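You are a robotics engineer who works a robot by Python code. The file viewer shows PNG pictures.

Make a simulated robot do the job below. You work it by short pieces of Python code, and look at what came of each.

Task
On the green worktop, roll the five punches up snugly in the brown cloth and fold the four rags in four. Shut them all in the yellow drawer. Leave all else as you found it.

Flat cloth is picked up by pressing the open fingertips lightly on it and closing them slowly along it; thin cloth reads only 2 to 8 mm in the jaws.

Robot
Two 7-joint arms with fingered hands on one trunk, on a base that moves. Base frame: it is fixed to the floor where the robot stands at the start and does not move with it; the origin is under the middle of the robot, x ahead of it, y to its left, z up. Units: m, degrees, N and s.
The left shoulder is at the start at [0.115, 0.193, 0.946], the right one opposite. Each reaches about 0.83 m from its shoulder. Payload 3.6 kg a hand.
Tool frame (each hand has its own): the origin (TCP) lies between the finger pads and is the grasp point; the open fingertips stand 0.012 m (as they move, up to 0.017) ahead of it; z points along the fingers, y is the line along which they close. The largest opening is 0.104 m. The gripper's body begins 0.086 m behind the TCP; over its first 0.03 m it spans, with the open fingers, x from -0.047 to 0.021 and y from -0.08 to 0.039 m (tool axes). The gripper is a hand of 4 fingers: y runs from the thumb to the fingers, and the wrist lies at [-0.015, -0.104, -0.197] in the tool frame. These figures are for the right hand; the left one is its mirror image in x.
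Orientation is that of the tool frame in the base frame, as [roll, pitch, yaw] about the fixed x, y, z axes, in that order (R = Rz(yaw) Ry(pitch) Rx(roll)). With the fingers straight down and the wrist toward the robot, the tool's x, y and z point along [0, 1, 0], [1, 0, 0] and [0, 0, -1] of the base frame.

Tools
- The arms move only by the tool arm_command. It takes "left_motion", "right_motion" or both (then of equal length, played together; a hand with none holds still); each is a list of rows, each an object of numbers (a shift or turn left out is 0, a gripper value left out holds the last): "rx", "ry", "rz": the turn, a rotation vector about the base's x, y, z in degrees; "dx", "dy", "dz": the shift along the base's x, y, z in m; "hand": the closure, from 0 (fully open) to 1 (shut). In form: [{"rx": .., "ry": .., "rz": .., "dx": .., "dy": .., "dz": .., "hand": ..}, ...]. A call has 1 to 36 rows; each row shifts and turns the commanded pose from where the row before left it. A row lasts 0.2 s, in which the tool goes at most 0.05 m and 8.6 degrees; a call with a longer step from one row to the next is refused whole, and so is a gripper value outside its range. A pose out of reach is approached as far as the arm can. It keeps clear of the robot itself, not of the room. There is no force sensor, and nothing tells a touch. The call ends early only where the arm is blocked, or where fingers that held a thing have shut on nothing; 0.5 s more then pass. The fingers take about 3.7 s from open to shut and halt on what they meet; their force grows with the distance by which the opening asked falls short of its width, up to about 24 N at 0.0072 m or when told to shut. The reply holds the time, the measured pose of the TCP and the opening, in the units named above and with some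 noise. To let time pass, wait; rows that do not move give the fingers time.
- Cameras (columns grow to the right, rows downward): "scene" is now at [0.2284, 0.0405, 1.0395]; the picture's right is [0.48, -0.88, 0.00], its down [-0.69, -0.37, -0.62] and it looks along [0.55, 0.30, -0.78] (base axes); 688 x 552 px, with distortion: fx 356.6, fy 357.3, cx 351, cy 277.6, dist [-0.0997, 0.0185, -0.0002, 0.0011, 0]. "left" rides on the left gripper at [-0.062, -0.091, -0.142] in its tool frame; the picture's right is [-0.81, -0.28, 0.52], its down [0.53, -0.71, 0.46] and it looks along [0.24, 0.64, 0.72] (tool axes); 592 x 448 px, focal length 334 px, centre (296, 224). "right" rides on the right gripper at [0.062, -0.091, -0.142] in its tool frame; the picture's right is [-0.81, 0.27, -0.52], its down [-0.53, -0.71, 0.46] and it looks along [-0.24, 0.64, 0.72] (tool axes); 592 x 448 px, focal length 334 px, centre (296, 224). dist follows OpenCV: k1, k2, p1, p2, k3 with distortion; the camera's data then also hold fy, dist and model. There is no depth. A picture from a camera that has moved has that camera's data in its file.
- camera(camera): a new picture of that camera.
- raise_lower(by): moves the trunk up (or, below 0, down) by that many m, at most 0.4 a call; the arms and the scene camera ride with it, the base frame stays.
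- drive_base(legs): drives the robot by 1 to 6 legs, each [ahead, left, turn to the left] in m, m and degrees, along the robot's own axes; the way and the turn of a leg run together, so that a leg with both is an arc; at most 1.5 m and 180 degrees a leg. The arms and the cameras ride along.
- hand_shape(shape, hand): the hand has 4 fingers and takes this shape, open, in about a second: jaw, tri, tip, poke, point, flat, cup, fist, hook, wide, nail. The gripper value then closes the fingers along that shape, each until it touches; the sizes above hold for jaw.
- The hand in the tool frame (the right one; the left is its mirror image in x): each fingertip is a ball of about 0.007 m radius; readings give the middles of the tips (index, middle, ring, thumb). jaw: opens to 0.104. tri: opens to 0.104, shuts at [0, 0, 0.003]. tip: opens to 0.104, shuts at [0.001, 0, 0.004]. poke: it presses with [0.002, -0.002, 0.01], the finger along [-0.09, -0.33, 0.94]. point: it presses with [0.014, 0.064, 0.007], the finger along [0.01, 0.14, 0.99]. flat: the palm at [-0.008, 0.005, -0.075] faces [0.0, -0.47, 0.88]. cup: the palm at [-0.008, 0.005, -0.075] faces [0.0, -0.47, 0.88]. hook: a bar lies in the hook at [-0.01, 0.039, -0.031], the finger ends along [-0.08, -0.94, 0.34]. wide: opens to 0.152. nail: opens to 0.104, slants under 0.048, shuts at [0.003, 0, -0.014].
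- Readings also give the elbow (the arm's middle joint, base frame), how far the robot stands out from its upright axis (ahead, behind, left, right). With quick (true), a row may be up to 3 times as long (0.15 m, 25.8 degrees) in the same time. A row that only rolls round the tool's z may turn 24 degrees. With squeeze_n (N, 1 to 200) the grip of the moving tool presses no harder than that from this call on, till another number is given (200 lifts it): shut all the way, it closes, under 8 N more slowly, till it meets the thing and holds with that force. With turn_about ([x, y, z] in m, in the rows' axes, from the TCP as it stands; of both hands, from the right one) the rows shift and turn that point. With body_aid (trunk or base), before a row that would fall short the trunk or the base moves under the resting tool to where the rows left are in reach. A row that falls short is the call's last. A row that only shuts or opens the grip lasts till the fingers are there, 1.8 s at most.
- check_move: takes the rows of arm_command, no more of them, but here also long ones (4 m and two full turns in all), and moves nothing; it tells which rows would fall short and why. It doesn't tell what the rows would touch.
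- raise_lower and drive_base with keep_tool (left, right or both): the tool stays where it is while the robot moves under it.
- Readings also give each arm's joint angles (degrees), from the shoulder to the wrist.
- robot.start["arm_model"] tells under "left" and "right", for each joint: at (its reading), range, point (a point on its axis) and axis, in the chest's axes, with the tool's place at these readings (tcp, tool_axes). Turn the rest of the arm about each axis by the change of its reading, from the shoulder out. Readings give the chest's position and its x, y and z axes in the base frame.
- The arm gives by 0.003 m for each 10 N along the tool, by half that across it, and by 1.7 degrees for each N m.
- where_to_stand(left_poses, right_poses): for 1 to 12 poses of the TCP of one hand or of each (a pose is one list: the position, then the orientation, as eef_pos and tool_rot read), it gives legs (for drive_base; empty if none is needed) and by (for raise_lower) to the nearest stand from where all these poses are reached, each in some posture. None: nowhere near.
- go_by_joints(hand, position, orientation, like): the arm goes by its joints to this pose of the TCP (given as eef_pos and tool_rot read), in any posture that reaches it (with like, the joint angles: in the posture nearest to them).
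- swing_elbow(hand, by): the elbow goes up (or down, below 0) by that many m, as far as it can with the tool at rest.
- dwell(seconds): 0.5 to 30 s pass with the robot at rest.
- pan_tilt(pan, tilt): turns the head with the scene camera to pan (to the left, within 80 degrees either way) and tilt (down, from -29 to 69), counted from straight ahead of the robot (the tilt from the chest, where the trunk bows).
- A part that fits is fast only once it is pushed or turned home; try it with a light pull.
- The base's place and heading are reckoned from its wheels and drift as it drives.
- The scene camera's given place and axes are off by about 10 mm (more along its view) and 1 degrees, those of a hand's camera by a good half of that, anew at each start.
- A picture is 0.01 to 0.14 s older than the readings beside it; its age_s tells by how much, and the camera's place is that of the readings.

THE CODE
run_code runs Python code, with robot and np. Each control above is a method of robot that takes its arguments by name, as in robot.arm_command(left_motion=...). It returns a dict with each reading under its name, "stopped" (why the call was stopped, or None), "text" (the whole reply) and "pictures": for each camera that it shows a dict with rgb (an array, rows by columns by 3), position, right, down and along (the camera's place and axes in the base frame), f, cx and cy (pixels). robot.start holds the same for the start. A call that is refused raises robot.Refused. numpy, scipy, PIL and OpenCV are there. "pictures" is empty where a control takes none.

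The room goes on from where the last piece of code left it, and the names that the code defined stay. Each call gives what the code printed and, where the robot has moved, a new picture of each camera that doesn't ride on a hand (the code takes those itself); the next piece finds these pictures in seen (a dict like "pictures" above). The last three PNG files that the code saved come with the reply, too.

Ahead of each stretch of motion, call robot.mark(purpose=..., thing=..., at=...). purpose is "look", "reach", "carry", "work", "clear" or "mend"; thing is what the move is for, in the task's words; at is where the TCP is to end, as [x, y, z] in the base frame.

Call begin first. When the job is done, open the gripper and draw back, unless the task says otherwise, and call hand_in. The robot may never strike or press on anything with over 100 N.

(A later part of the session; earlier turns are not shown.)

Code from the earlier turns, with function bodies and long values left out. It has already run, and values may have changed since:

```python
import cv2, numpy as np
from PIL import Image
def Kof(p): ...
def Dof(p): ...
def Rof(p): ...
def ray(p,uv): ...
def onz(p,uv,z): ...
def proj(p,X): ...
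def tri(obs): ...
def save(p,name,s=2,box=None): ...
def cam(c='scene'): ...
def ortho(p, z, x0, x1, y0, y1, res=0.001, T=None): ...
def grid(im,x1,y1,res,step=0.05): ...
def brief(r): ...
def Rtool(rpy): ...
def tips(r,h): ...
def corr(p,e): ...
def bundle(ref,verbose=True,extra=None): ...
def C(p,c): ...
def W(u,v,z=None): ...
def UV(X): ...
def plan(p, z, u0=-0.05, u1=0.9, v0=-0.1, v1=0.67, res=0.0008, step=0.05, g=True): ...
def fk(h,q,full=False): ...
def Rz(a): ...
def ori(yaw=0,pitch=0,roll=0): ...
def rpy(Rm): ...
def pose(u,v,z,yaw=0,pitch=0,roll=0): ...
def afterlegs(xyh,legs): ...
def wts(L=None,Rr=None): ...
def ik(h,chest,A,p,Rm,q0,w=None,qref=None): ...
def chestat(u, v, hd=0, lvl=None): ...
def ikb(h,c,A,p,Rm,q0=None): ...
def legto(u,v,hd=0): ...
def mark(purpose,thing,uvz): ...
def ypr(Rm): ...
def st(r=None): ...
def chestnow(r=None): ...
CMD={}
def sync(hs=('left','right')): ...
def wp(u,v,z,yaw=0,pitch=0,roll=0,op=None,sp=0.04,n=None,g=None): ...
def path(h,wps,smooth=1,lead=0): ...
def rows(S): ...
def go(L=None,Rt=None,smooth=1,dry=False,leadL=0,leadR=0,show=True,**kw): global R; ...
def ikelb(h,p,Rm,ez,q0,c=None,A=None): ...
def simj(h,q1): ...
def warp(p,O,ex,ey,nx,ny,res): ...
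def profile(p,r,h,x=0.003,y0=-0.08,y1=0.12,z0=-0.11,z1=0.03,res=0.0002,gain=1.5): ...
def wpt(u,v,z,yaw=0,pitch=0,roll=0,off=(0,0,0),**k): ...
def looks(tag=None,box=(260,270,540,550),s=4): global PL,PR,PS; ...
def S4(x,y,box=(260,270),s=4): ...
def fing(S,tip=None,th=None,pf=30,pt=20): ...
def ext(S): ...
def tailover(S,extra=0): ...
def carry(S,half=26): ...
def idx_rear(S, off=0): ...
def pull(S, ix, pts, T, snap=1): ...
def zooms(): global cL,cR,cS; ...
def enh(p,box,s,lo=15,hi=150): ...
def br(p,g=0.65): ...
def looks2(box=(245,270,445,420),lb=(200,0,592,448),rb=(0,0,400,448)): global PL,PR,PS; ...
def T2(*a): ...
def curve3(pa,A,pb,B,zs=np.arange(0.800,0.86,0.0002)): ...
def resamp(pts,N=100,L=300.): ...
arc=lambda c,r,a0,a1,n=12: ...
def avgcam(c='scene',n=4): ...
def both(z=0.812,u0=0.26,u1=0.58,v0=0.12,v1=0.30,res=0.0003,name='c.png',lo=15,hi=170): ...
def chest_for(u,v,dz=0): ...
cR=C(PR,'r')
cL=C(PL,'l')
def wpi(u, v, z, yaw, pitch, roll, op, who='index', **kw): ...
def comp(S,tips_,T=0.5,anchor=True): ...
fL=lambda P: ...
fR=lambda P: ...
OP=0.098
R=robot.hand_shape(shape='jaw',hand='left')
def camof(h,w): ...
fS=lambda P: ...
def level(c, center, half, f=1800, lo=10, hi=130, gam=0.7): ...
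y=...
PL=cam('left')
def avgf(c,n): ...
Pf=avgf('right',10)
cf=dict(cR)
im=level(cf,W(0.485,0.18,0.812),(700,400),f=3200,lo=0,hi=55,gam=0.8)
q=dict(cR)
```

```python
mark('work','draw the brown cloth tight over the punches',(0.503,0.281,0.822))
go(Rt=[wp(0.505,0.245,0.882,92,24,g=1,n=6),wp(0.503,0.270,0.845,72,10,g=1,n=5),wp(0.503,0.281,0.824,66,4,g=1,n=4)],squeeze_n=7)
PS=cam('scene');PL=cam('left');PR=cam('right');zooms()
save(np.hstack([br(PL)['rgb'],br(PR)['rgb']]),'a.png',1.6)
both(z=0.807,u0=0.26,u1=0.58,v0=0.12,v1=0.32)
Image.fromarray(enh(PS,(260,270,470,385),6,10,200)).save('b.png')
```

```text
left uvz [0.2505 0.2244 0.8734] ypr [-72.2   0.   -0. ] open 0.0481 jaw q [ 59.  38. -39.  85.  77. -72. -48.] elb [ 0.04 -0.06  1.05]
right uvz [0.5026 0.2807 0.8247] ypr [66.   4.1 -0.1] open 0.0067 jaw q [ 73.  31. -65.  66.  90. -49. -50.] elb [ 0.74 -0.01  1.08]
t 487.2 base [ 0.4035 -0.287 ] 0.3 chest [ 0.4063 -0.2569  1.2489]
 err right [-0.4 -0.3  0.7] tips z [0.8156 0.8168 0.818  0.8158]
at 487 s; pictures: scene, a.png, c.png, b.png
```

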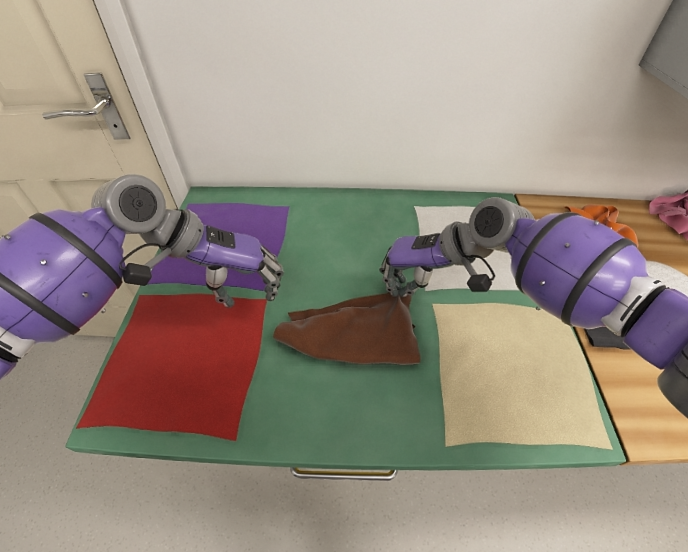

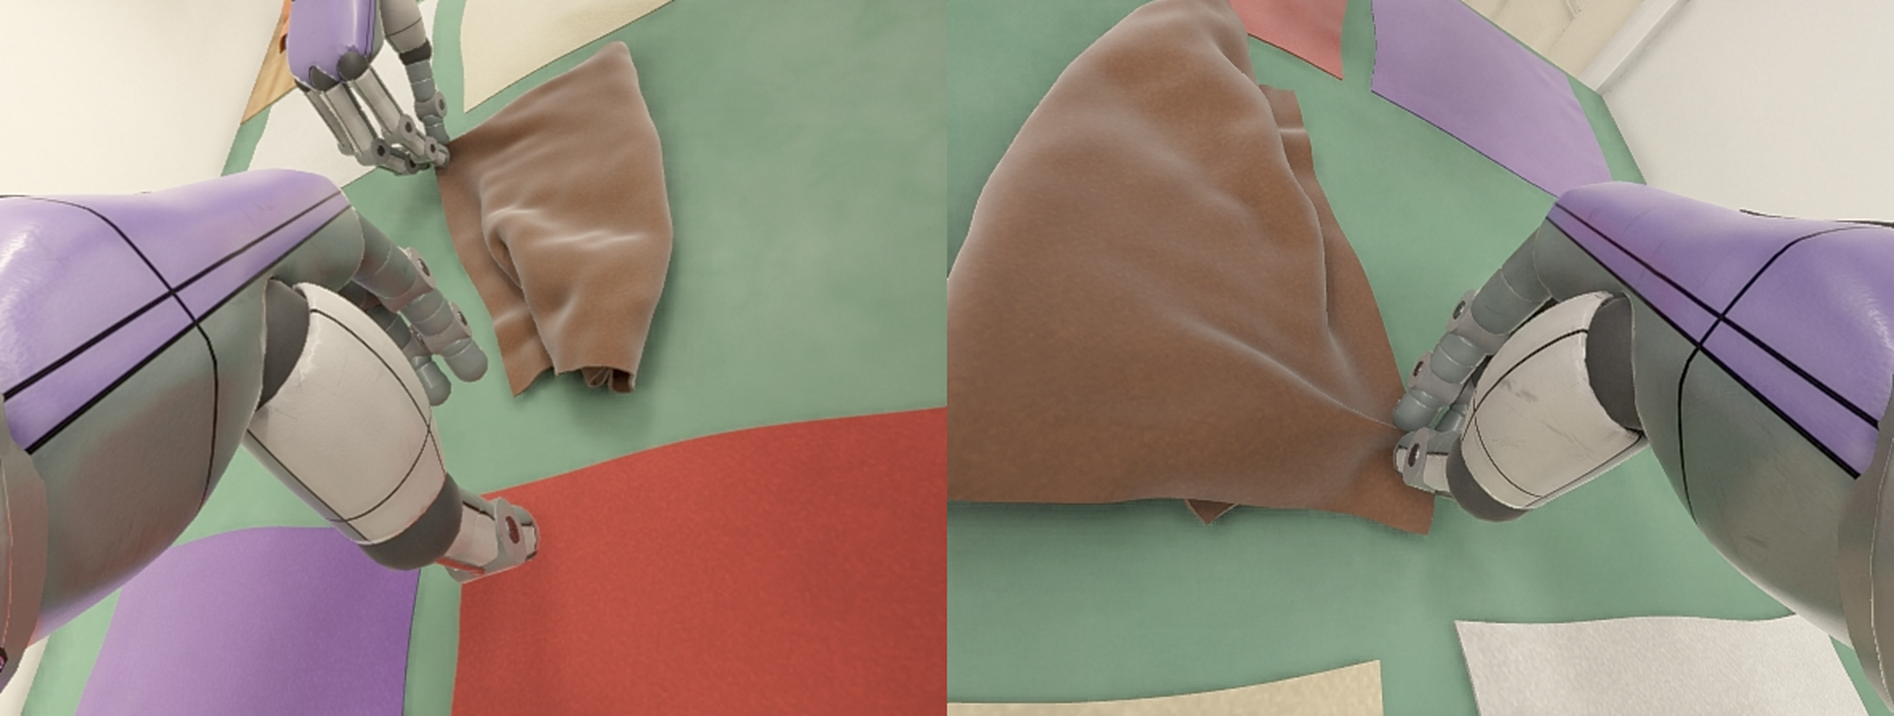

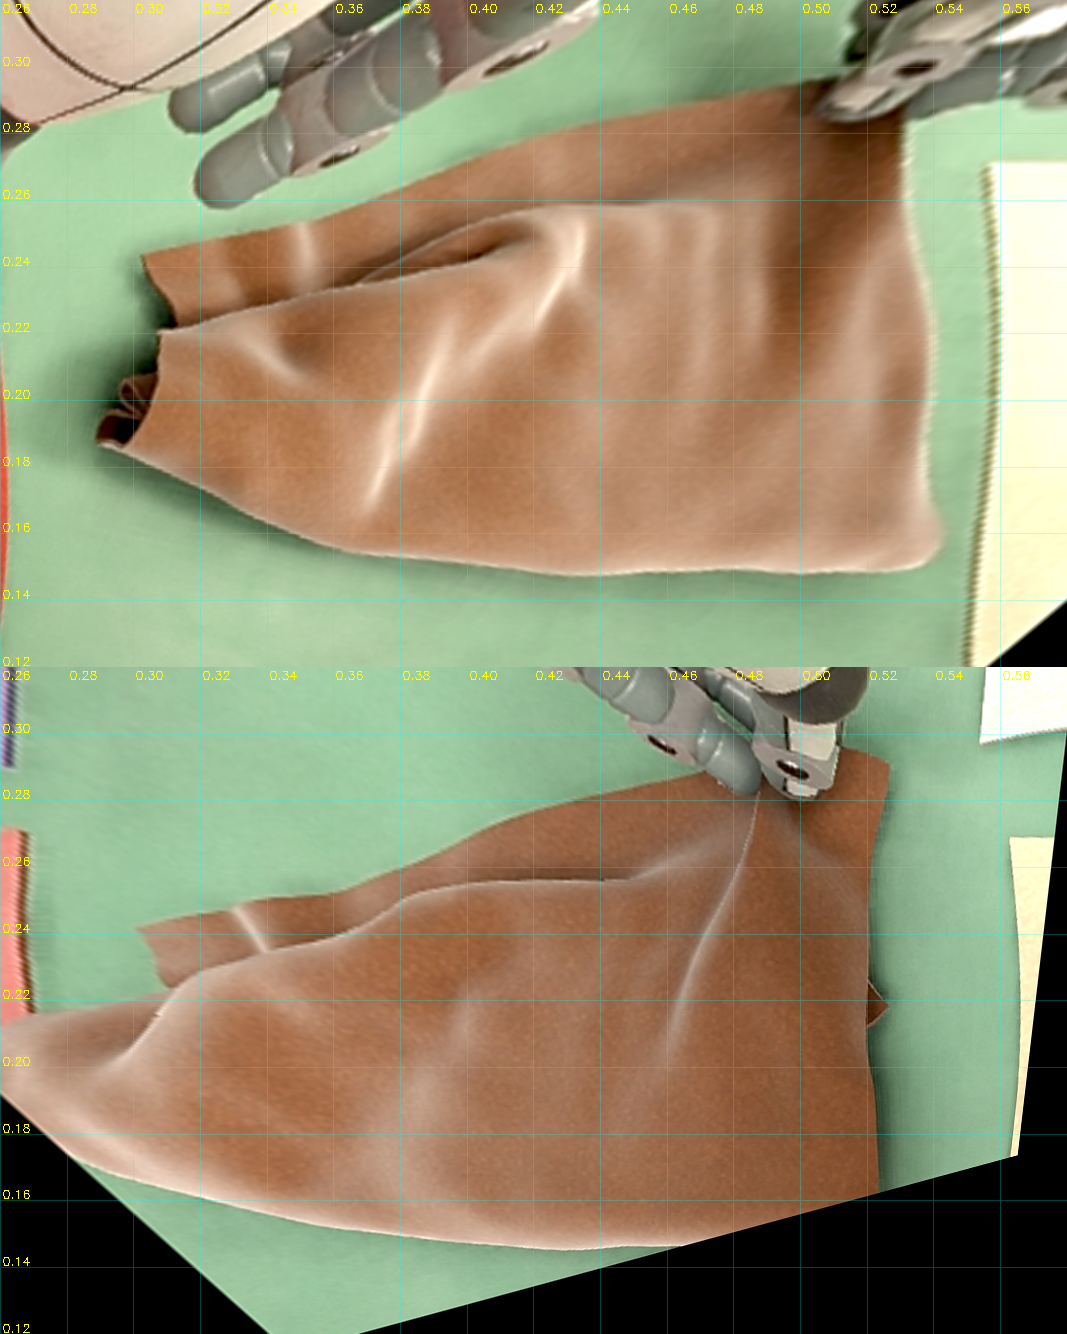

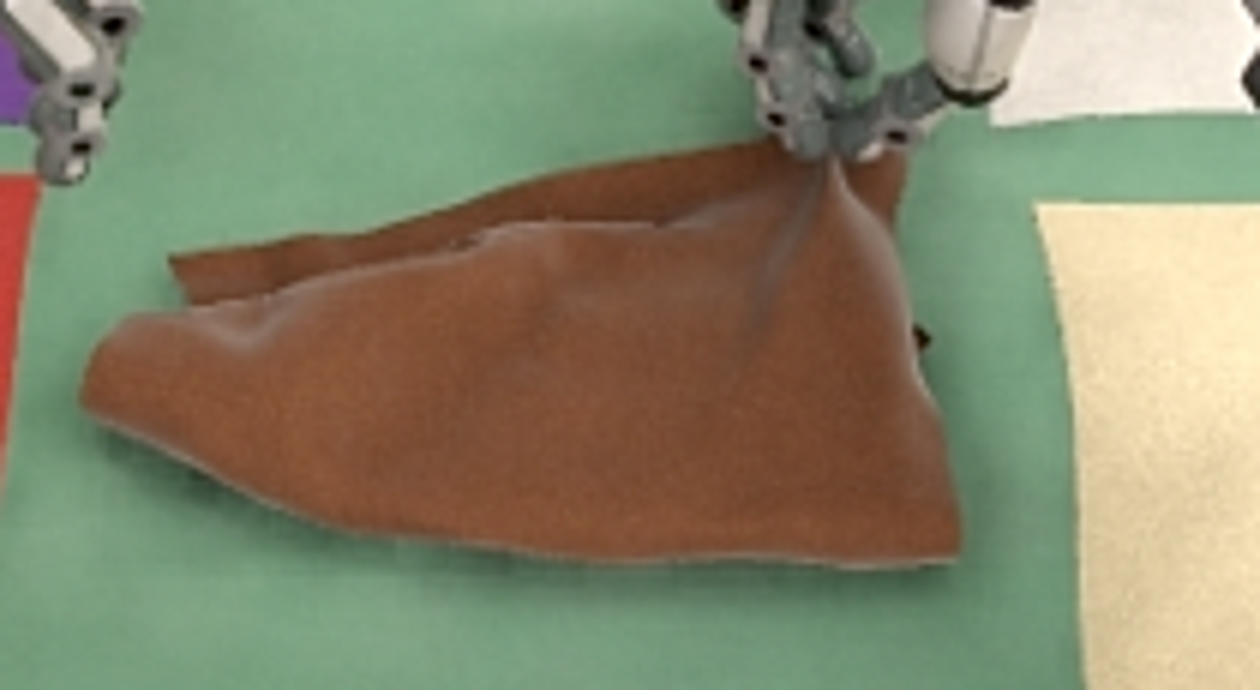

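```python
g=CMD['left'][2];sync(['left']);CMD['left'][2]=g
mark('work','draw the brown cloth tight over the punches',(0.39,0.242,0.828))
go(L=[wpi(0.34,0.262,0.862,-25,-10,0,0.085,n=8),wpi(0.392,0.261,0.84,4,-17,0,OP,n=6),wpi(0.394,0.259,0.8083,6,-17,0,OP,n=5),wpi(0.394,0.259,0.8083,6,-17,0,OP,n=1)],squeeze_n=7)
PL=cam('left');a0=br(PL)['rgb']
go(L=[wpi(0.390,0.295,0.8083,0,-17,0,OP,n=8)],squeeze_n=7)
PS=cam('scene');PL=cam('left');PR=cam('right');zooms()
save(np.hstack([a0,br(PL)['rgb'],br(PR)['rgb']]),'a.png',1.1)
both(z=0.807,u0=0.26,u1=0.58,v0=0.12,v1=0.32)
Image.fromarray(enh(PS,(260,270,470,385),6,10,200)).save('b.png')
```

```text
left uvz [0.3991 0.2077 0.8289] ypr [  6.3 -17.   -0. ] open 0.0969 jaw q [ 57.   9. -49.  86.  17. -92.  52.] elb [ 0.19 -0.04  1.  ]
right uvz [0.5024 0.2806 0.825 ] ypr [66.   4.1 -0.1] open 0.0067 jaw q [ 73.  31. -65.  66.  90. -49. -50.] elb [ 0.74 -0.01  1.08]
t 491.7 base [ 0.4035 -0.287 ] 0.3 chest [ 0.4062 -0.2572  1.2491]
 err left [-0.4  0.9  0.9] tips z [0.8011 0.802  0.805  0.8365]
left uvz [0.3904 0.2432 0.8292] ypr [  0.3 -17.    0.1] open 0.0971 jaw q [ 62.   8. -48.  77.  21. -86.  43.] elb [ 0.19 -0.02  1.02]
right uvz [0.5025 0.2805 0.8249] ypr [66.   4.1 -0.1] open 0.0067 jaw q [ 73.  31. -65.  66.  90. -49. -50.] elb [ 0.74 -0.01  1.08]
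t 493.7 base [ 0.4035 -0.287 ] 0.3 chest [ 0.4063 -0.2573  1.249 ]
 err left [0.4 0.7 1.2] tips z [0.8028 0.8018 0.8053 0.8363]
at 494 s; pictures: scene, a.png, c.png, b.png
```

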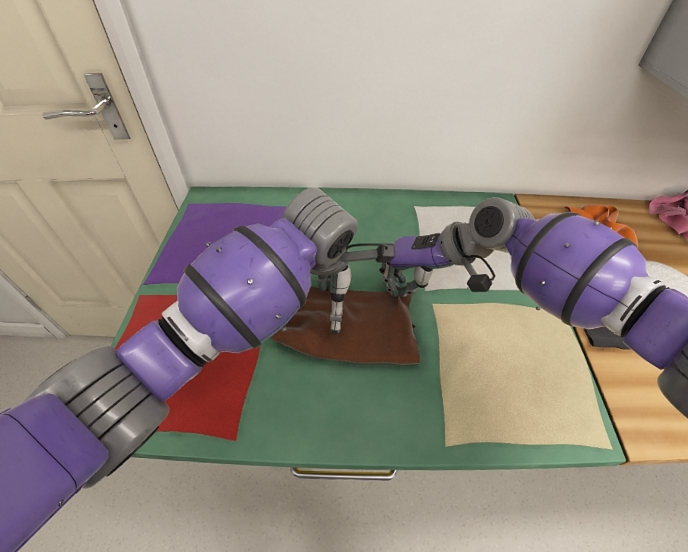

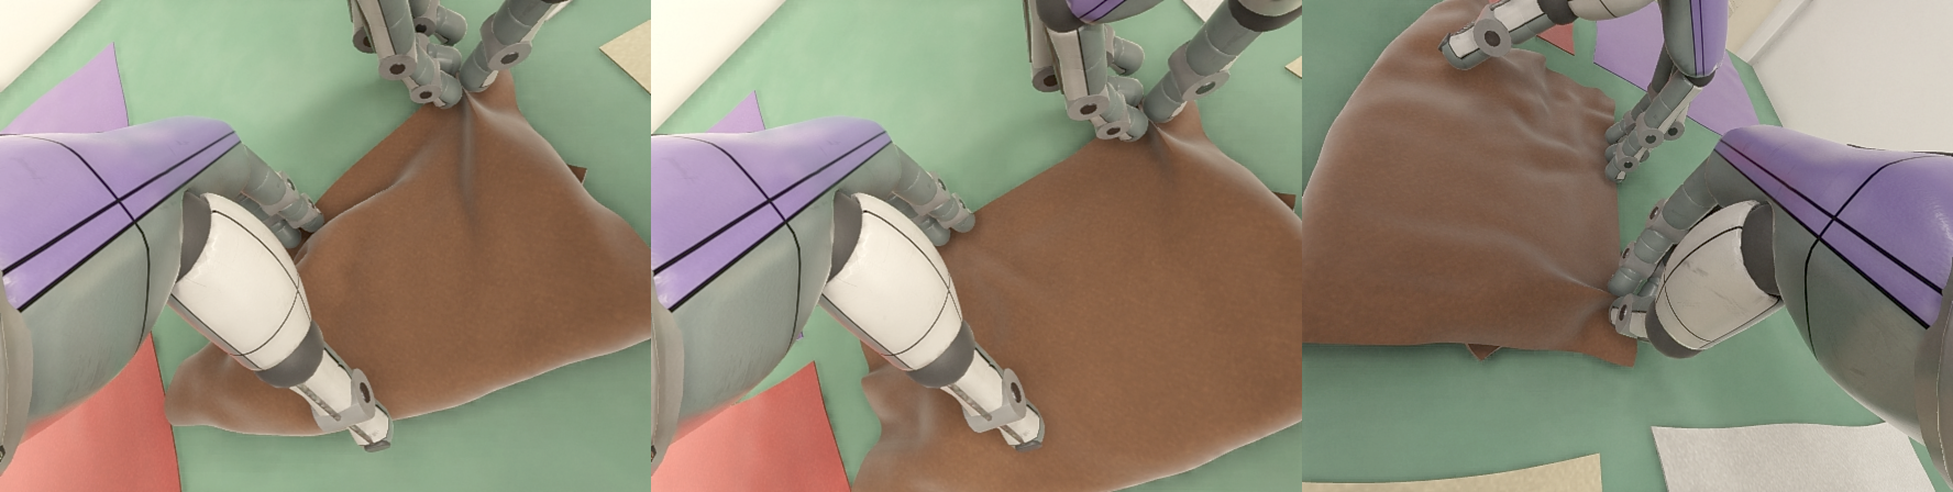

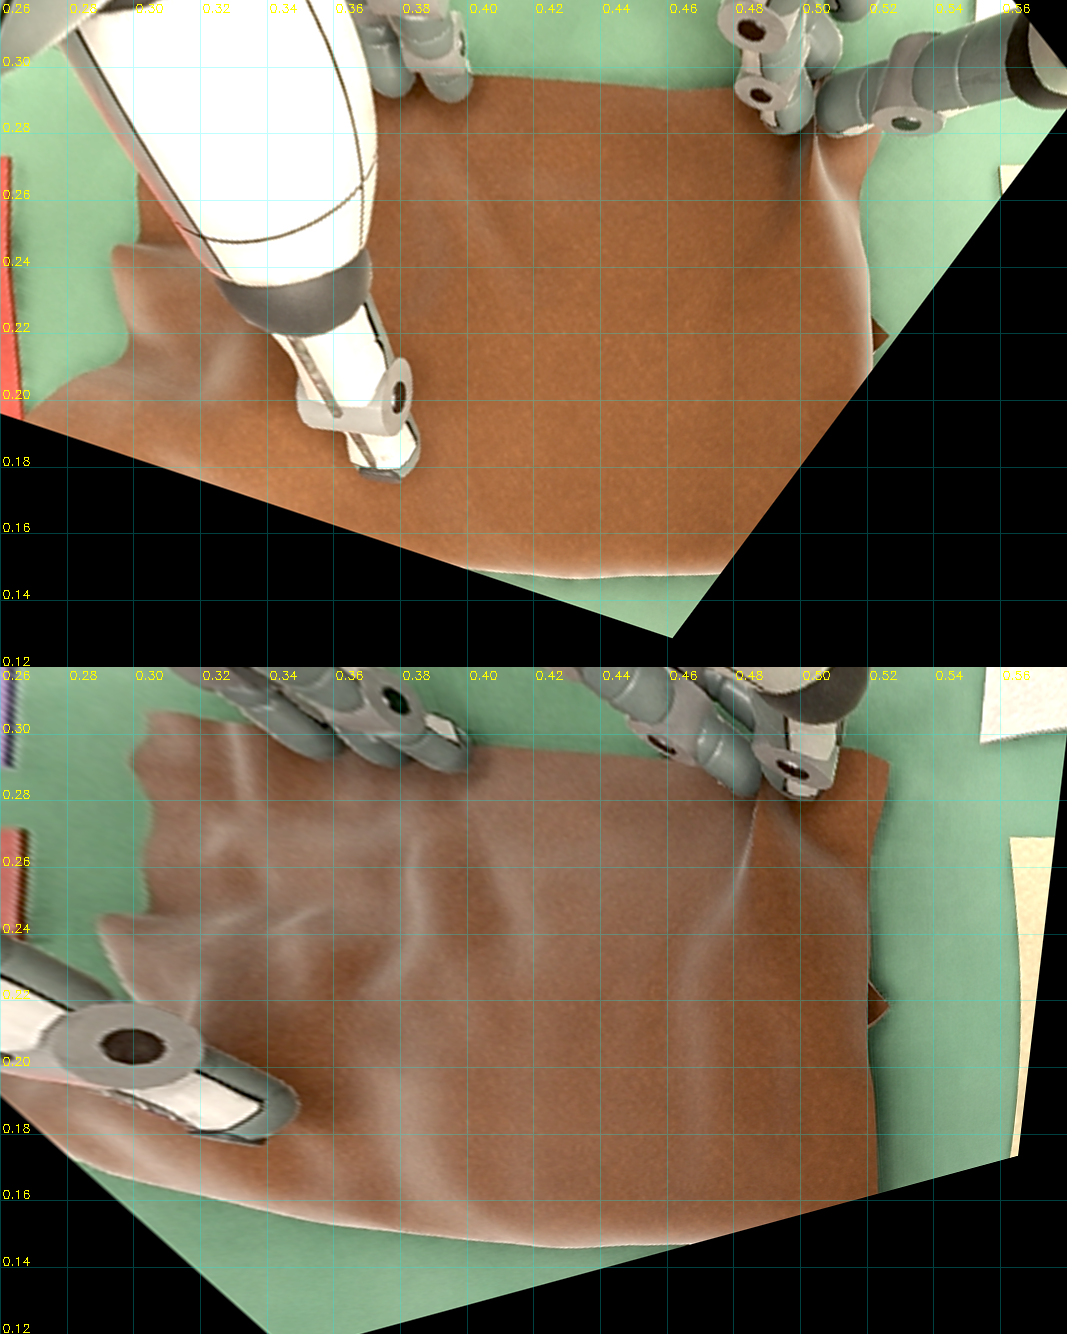

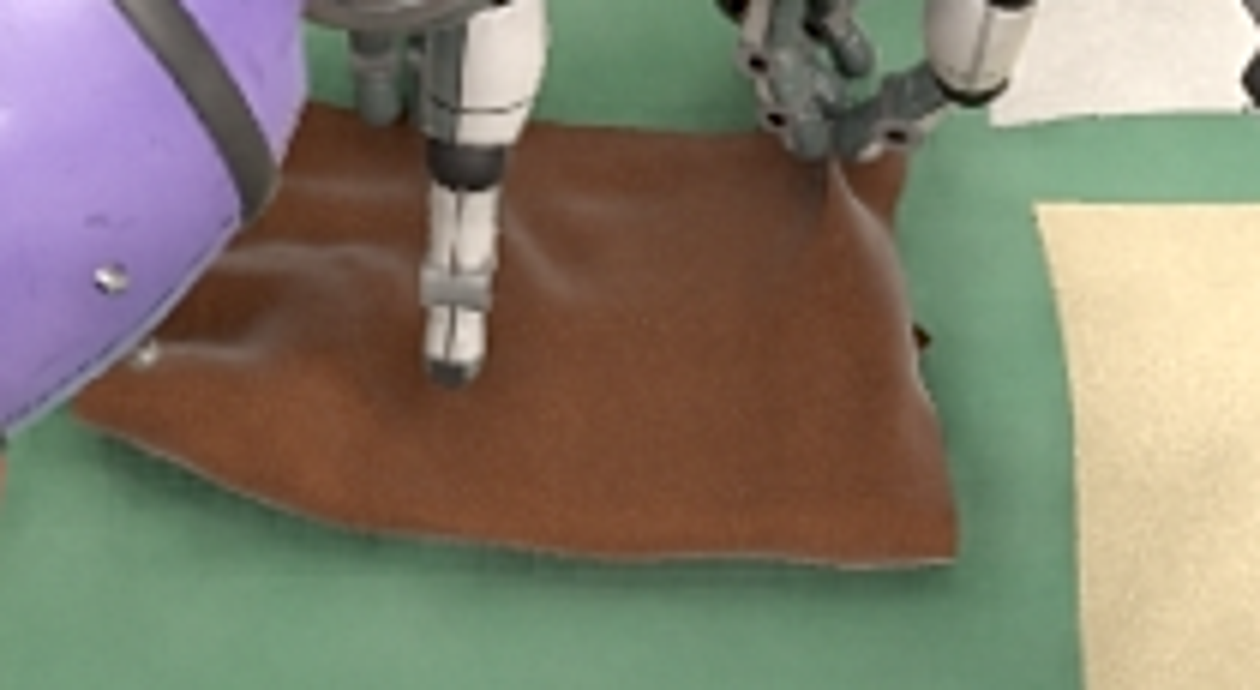

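```python
mark('clear','brown cloth',(0.51,0.27,0.86))
go(Rt=[wp(0.503,0.280,0.823,66,4,op=0.02,n=4),wp(0.503,0.280,0.824,66,4,op=0.024,n=1)],L=[wpi(0.390,0.293,0.828,0,-15,0,OP,n=3),wpi(0.385,0.288,0.845,0,-12,0,OP,n=2)],squeeze_n=7,show=False)
mark('mend','front punch',(0.535,0.158,0.838))
go(Rt=[wp(0.512,0.265,0.858,68,12,op=0.035,n=3),wpi(0.562,0.17,0.845,82,40,0,0.05,who='thumb',n=7),wpi(0.552,0.157,0.8125,86,47,0,0.05,who='thumb',n=5)],
   L=[wp(0.35,0.215,0.872,-6,-5,op=0.085,n=5),wp(0.318,0.198,0.868,-10,0,op=0.065,n=6)],squeeze_n=7)
PS=cam('scene');PL=avgcam('left',2);PR=avgcam('right',6);zooms()
Image.fromarray(level(cR,W(0.52,0.165,0.812),(700,400),f=2200,lo=5,hi=110,gam=0.6)).save('a.png')
save(br(PL),'c.png',2)
Image.fromarray(enh(PS,(260,270,470,385),6,10,200)).save('b.png')
```

```text
left uvz [0.3183 0.1986 0.8674] ypr [-10.   -0.2   0. ] open 0.0664 jaw q [ 49.  30. -46. 111.  18. -78.  42.] elb [ 0.07 -0.09  1.  ]
right uvz [0.533  0.1583 0.8384] ypr [86.  47.  -0.1] open 0.0493 jaw q [  46.   36.  -38.   61.  136.  -76. -109.] elb [ 0.77 -0.11  1.01]
t 498.9 base [ 0.4035 -0.287 ] 0.3 chest [ 0.4062 -0.2568  1.2487]
 err left [ 0.3  0.6 -0.6] tips z [0.8559 0.8565 0.8599 0.8572]
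 err right [ 0.2 -0.   0.1] tips z [0.8521 0.8514 0.8559 0.8053]
at 499 s; pictures: scene, a.png, c.png, b.png
```

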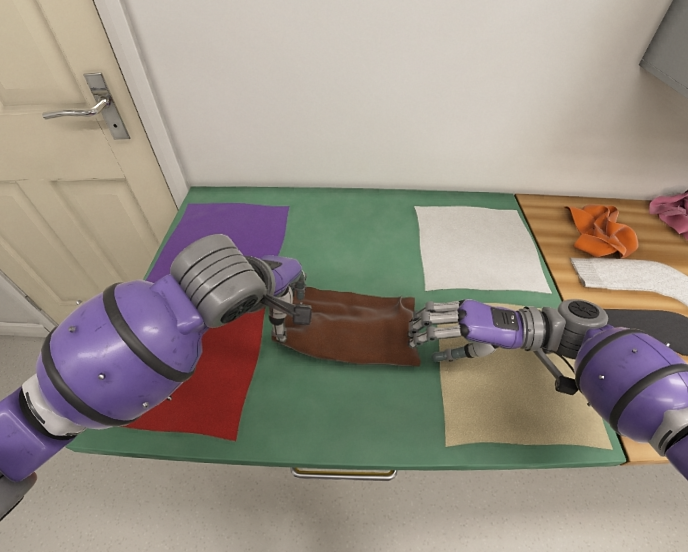

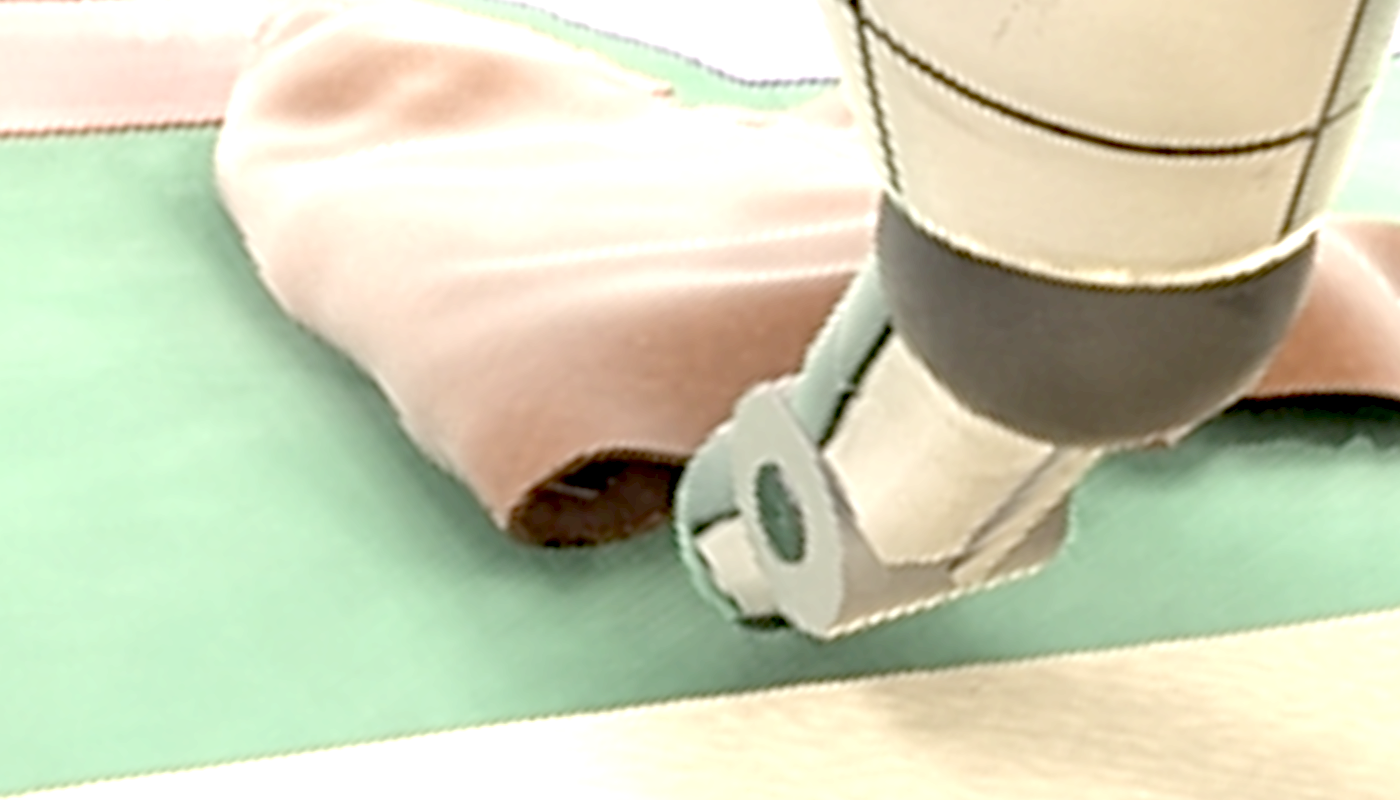

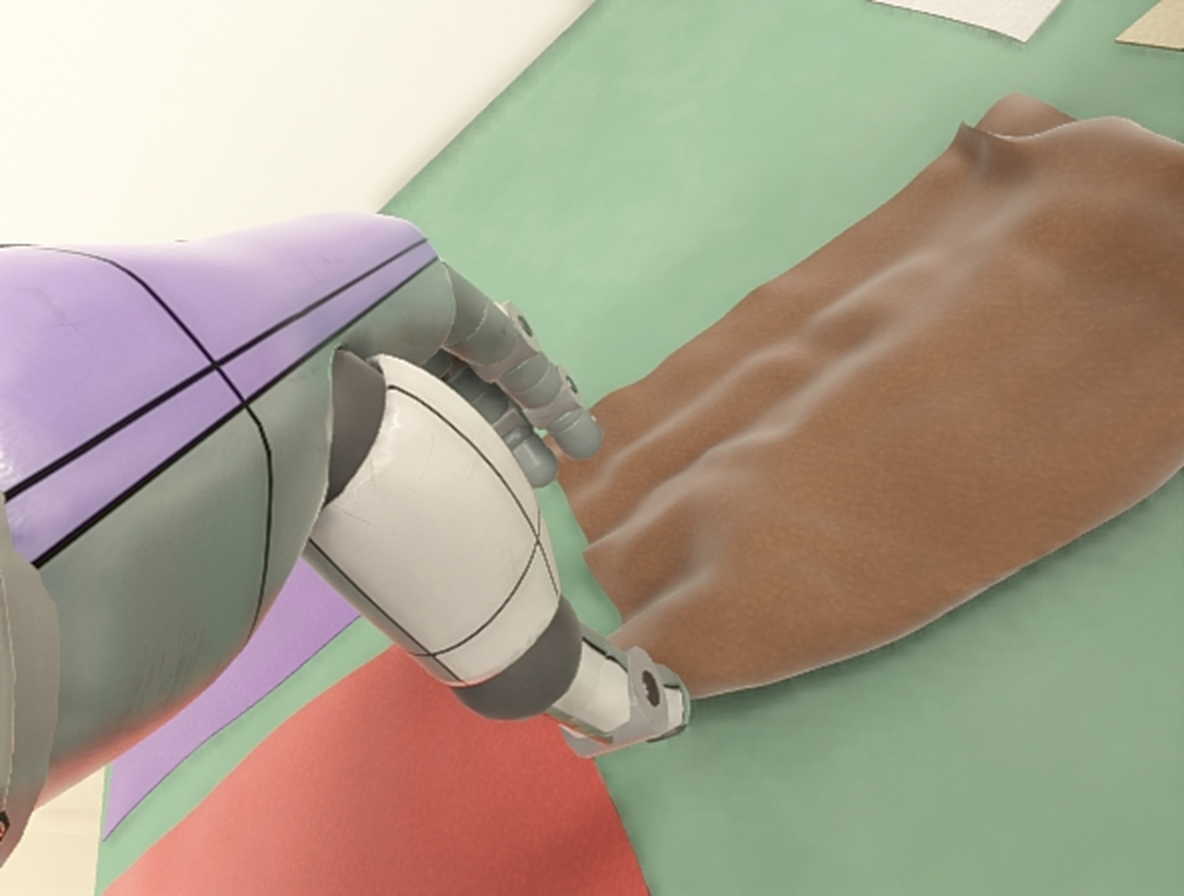

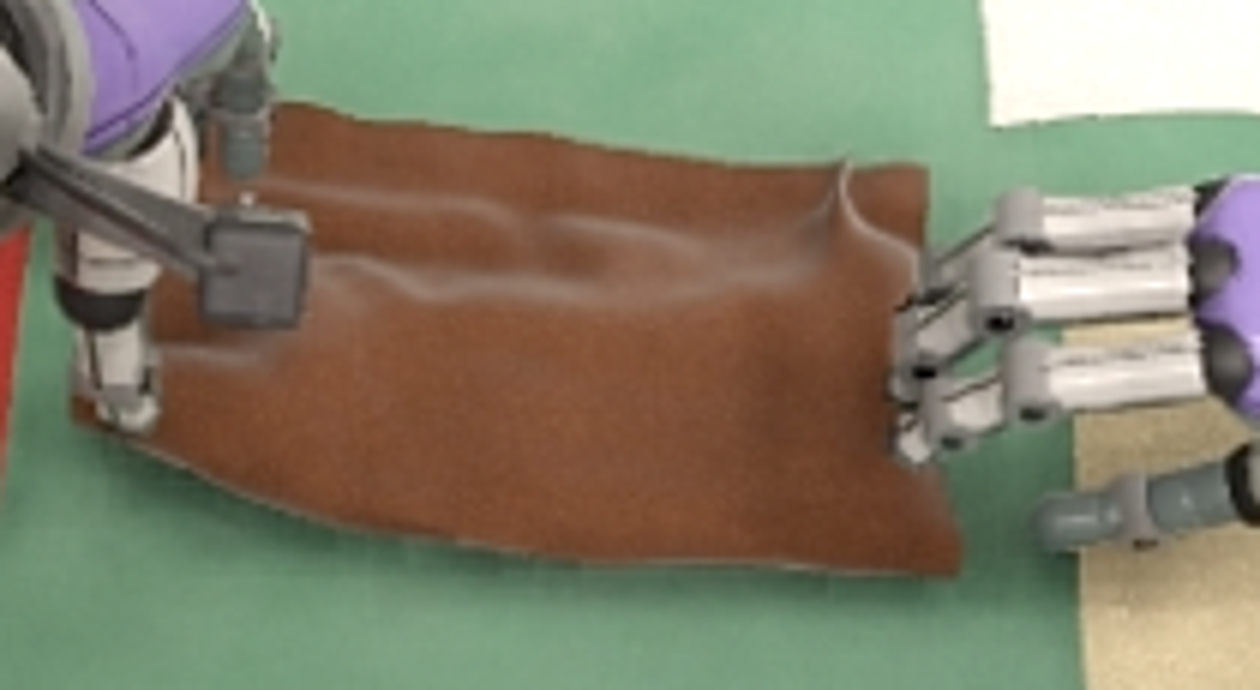

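```python
go(Rt=[wpi(0.533,0.155,0.8108,86,47,0,0.05,who='thumb',n=3),wpi(0.501,0.157,0.8112,86,49,0,0.05,who='thumb',n=7)],squeeze_n=7,show=False)
mark('clear','roll',(0.53,0.17,0.845))
go(Rt=[wpi(0.545,0.158,0.815,86,48,0,0.05,who='thumb',n=4)],squeeze_n=7)
PS=cam('scene');PL=avgcam('left',2);PR=avgcam('right',6);zooms()
Image.fromarray(level(cR,W(0.51,0.165,0.812),(700,400),f=2000,lo=5,hi=130,gam=0.6)).save('a.png')
Image.fromarray(enh(PS,(260,270,470,385),6,10,200)).save('b.png')
Image.fromarray(np.clip(plan(cL,0.812,0.26,0.56,0.12,0.32,res=0.0003,step=0.02)*1.2,0,255).astype(np.uint8)).save('c.png')
```

```text
left uvz [0.3184 0.1986 0.8674] ypr [-10.   -0.2   0.1] open 0.0664 jaw q [ 49.  30. -46. 111.  18. -78.  42.] elb [ 0.07 -0.09  1.  ]
right uvz [0.5275 0.1589 0.8422] ypr [85.9 48.  -0.3] open 0.0499 jaw q [  46.   36.  -38.   62.  136.  -76. -109.] elb [ 0.77 -0.1   1.01]
t 502.6 base [ 0.4035 -0.287 ] 0.3 chest [ 0.4065 -0.2567  1.2485]
 err right [ 1.3 -0.4  1.1] tips z [0.8563 0.8556 0.86   0.8079]
at 503 s; pictures: scene, a.png, b.png, c.png
```

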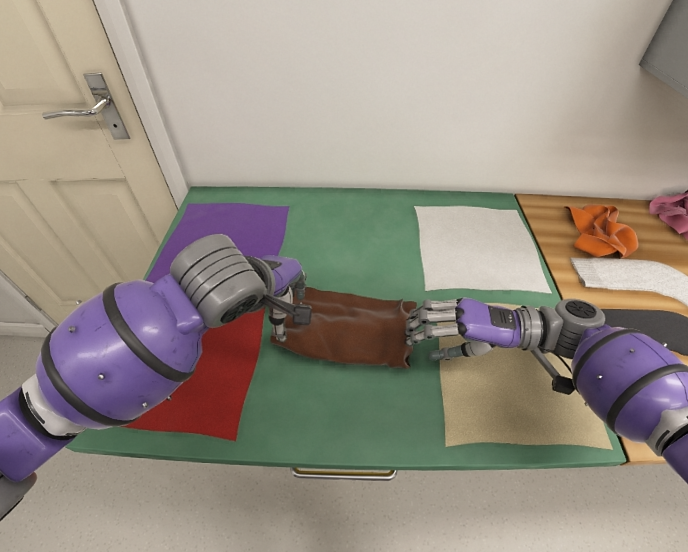

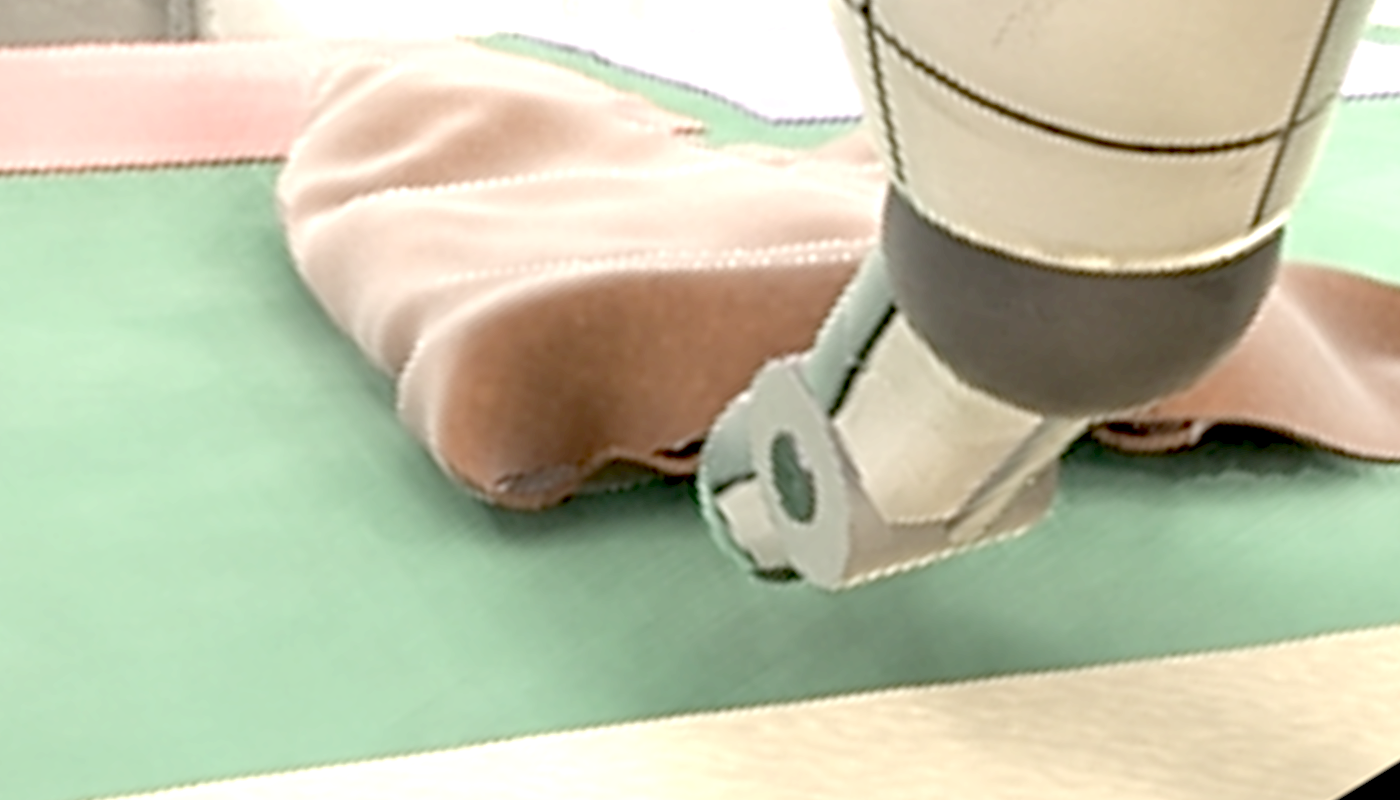

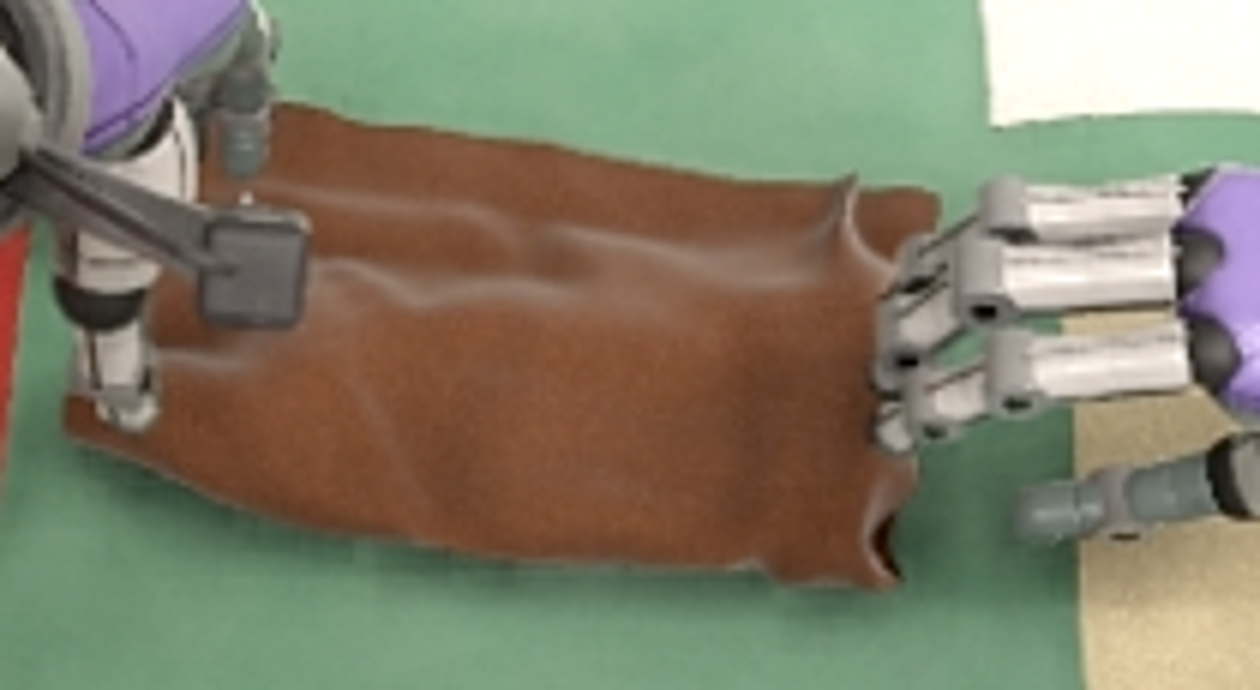

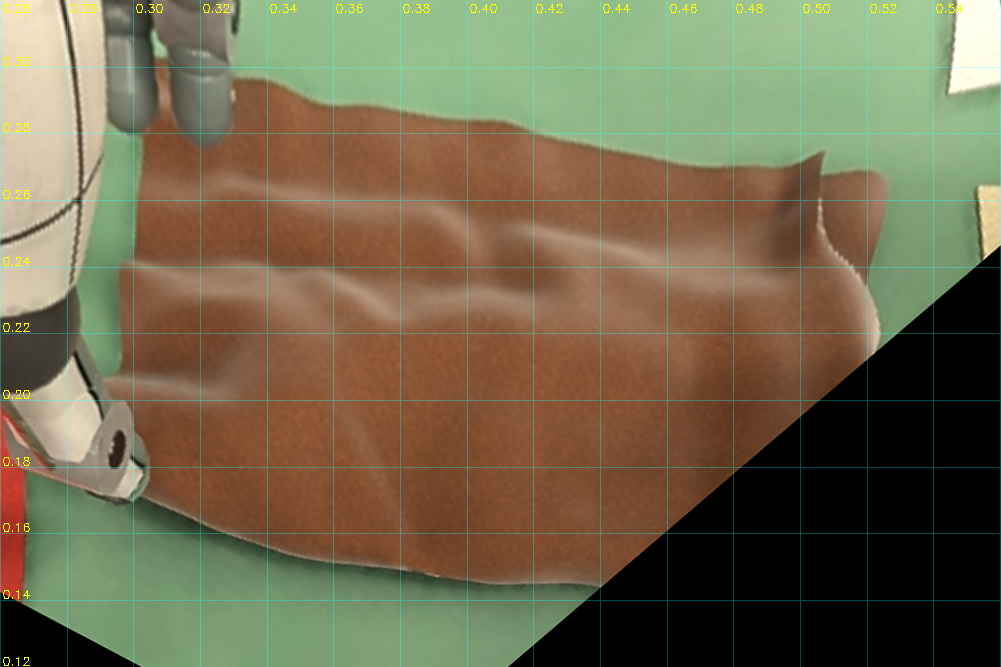

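```python
st()
```

```text
left uvz [0.3184 0.1986 0.8674] ypr [-10.   -0.2   0.1] open 0.0664 jaw q [ 49.  30. -46. 111.  18. -78.  42.] elb [ 0.07 -0.09  1.  ]
right uvz [0.5275 0.1589 0.8422] ypr [85.9 48.  -0.3] open 0.0499 jaw q [  46.   36.  -38.   62.  136.  -76. -109.] elb [ 0.77 -0.1   1.01]
t 502.6 base [ 0.4035 -0.287 ] 0.3 chest [ 0.4065 -0.2567  1.2485]
at 503 s; pictures: none, as the robot has not moved
```

```python
PS,PL,PR=avgcam('scene',4),avgcam('left',4),avgcam('right',4);zooms()
save(br(PS),'a.png',2)
save(np.hstack([br(PL)['rgb'],br(PR)['rgb']]),'b.png',1.5)
both(0.812,0.24,0.58,0.10,0.32,res=0.0004)
```

```text
at 503 s; pictures: a.png, b.png, c.png
```

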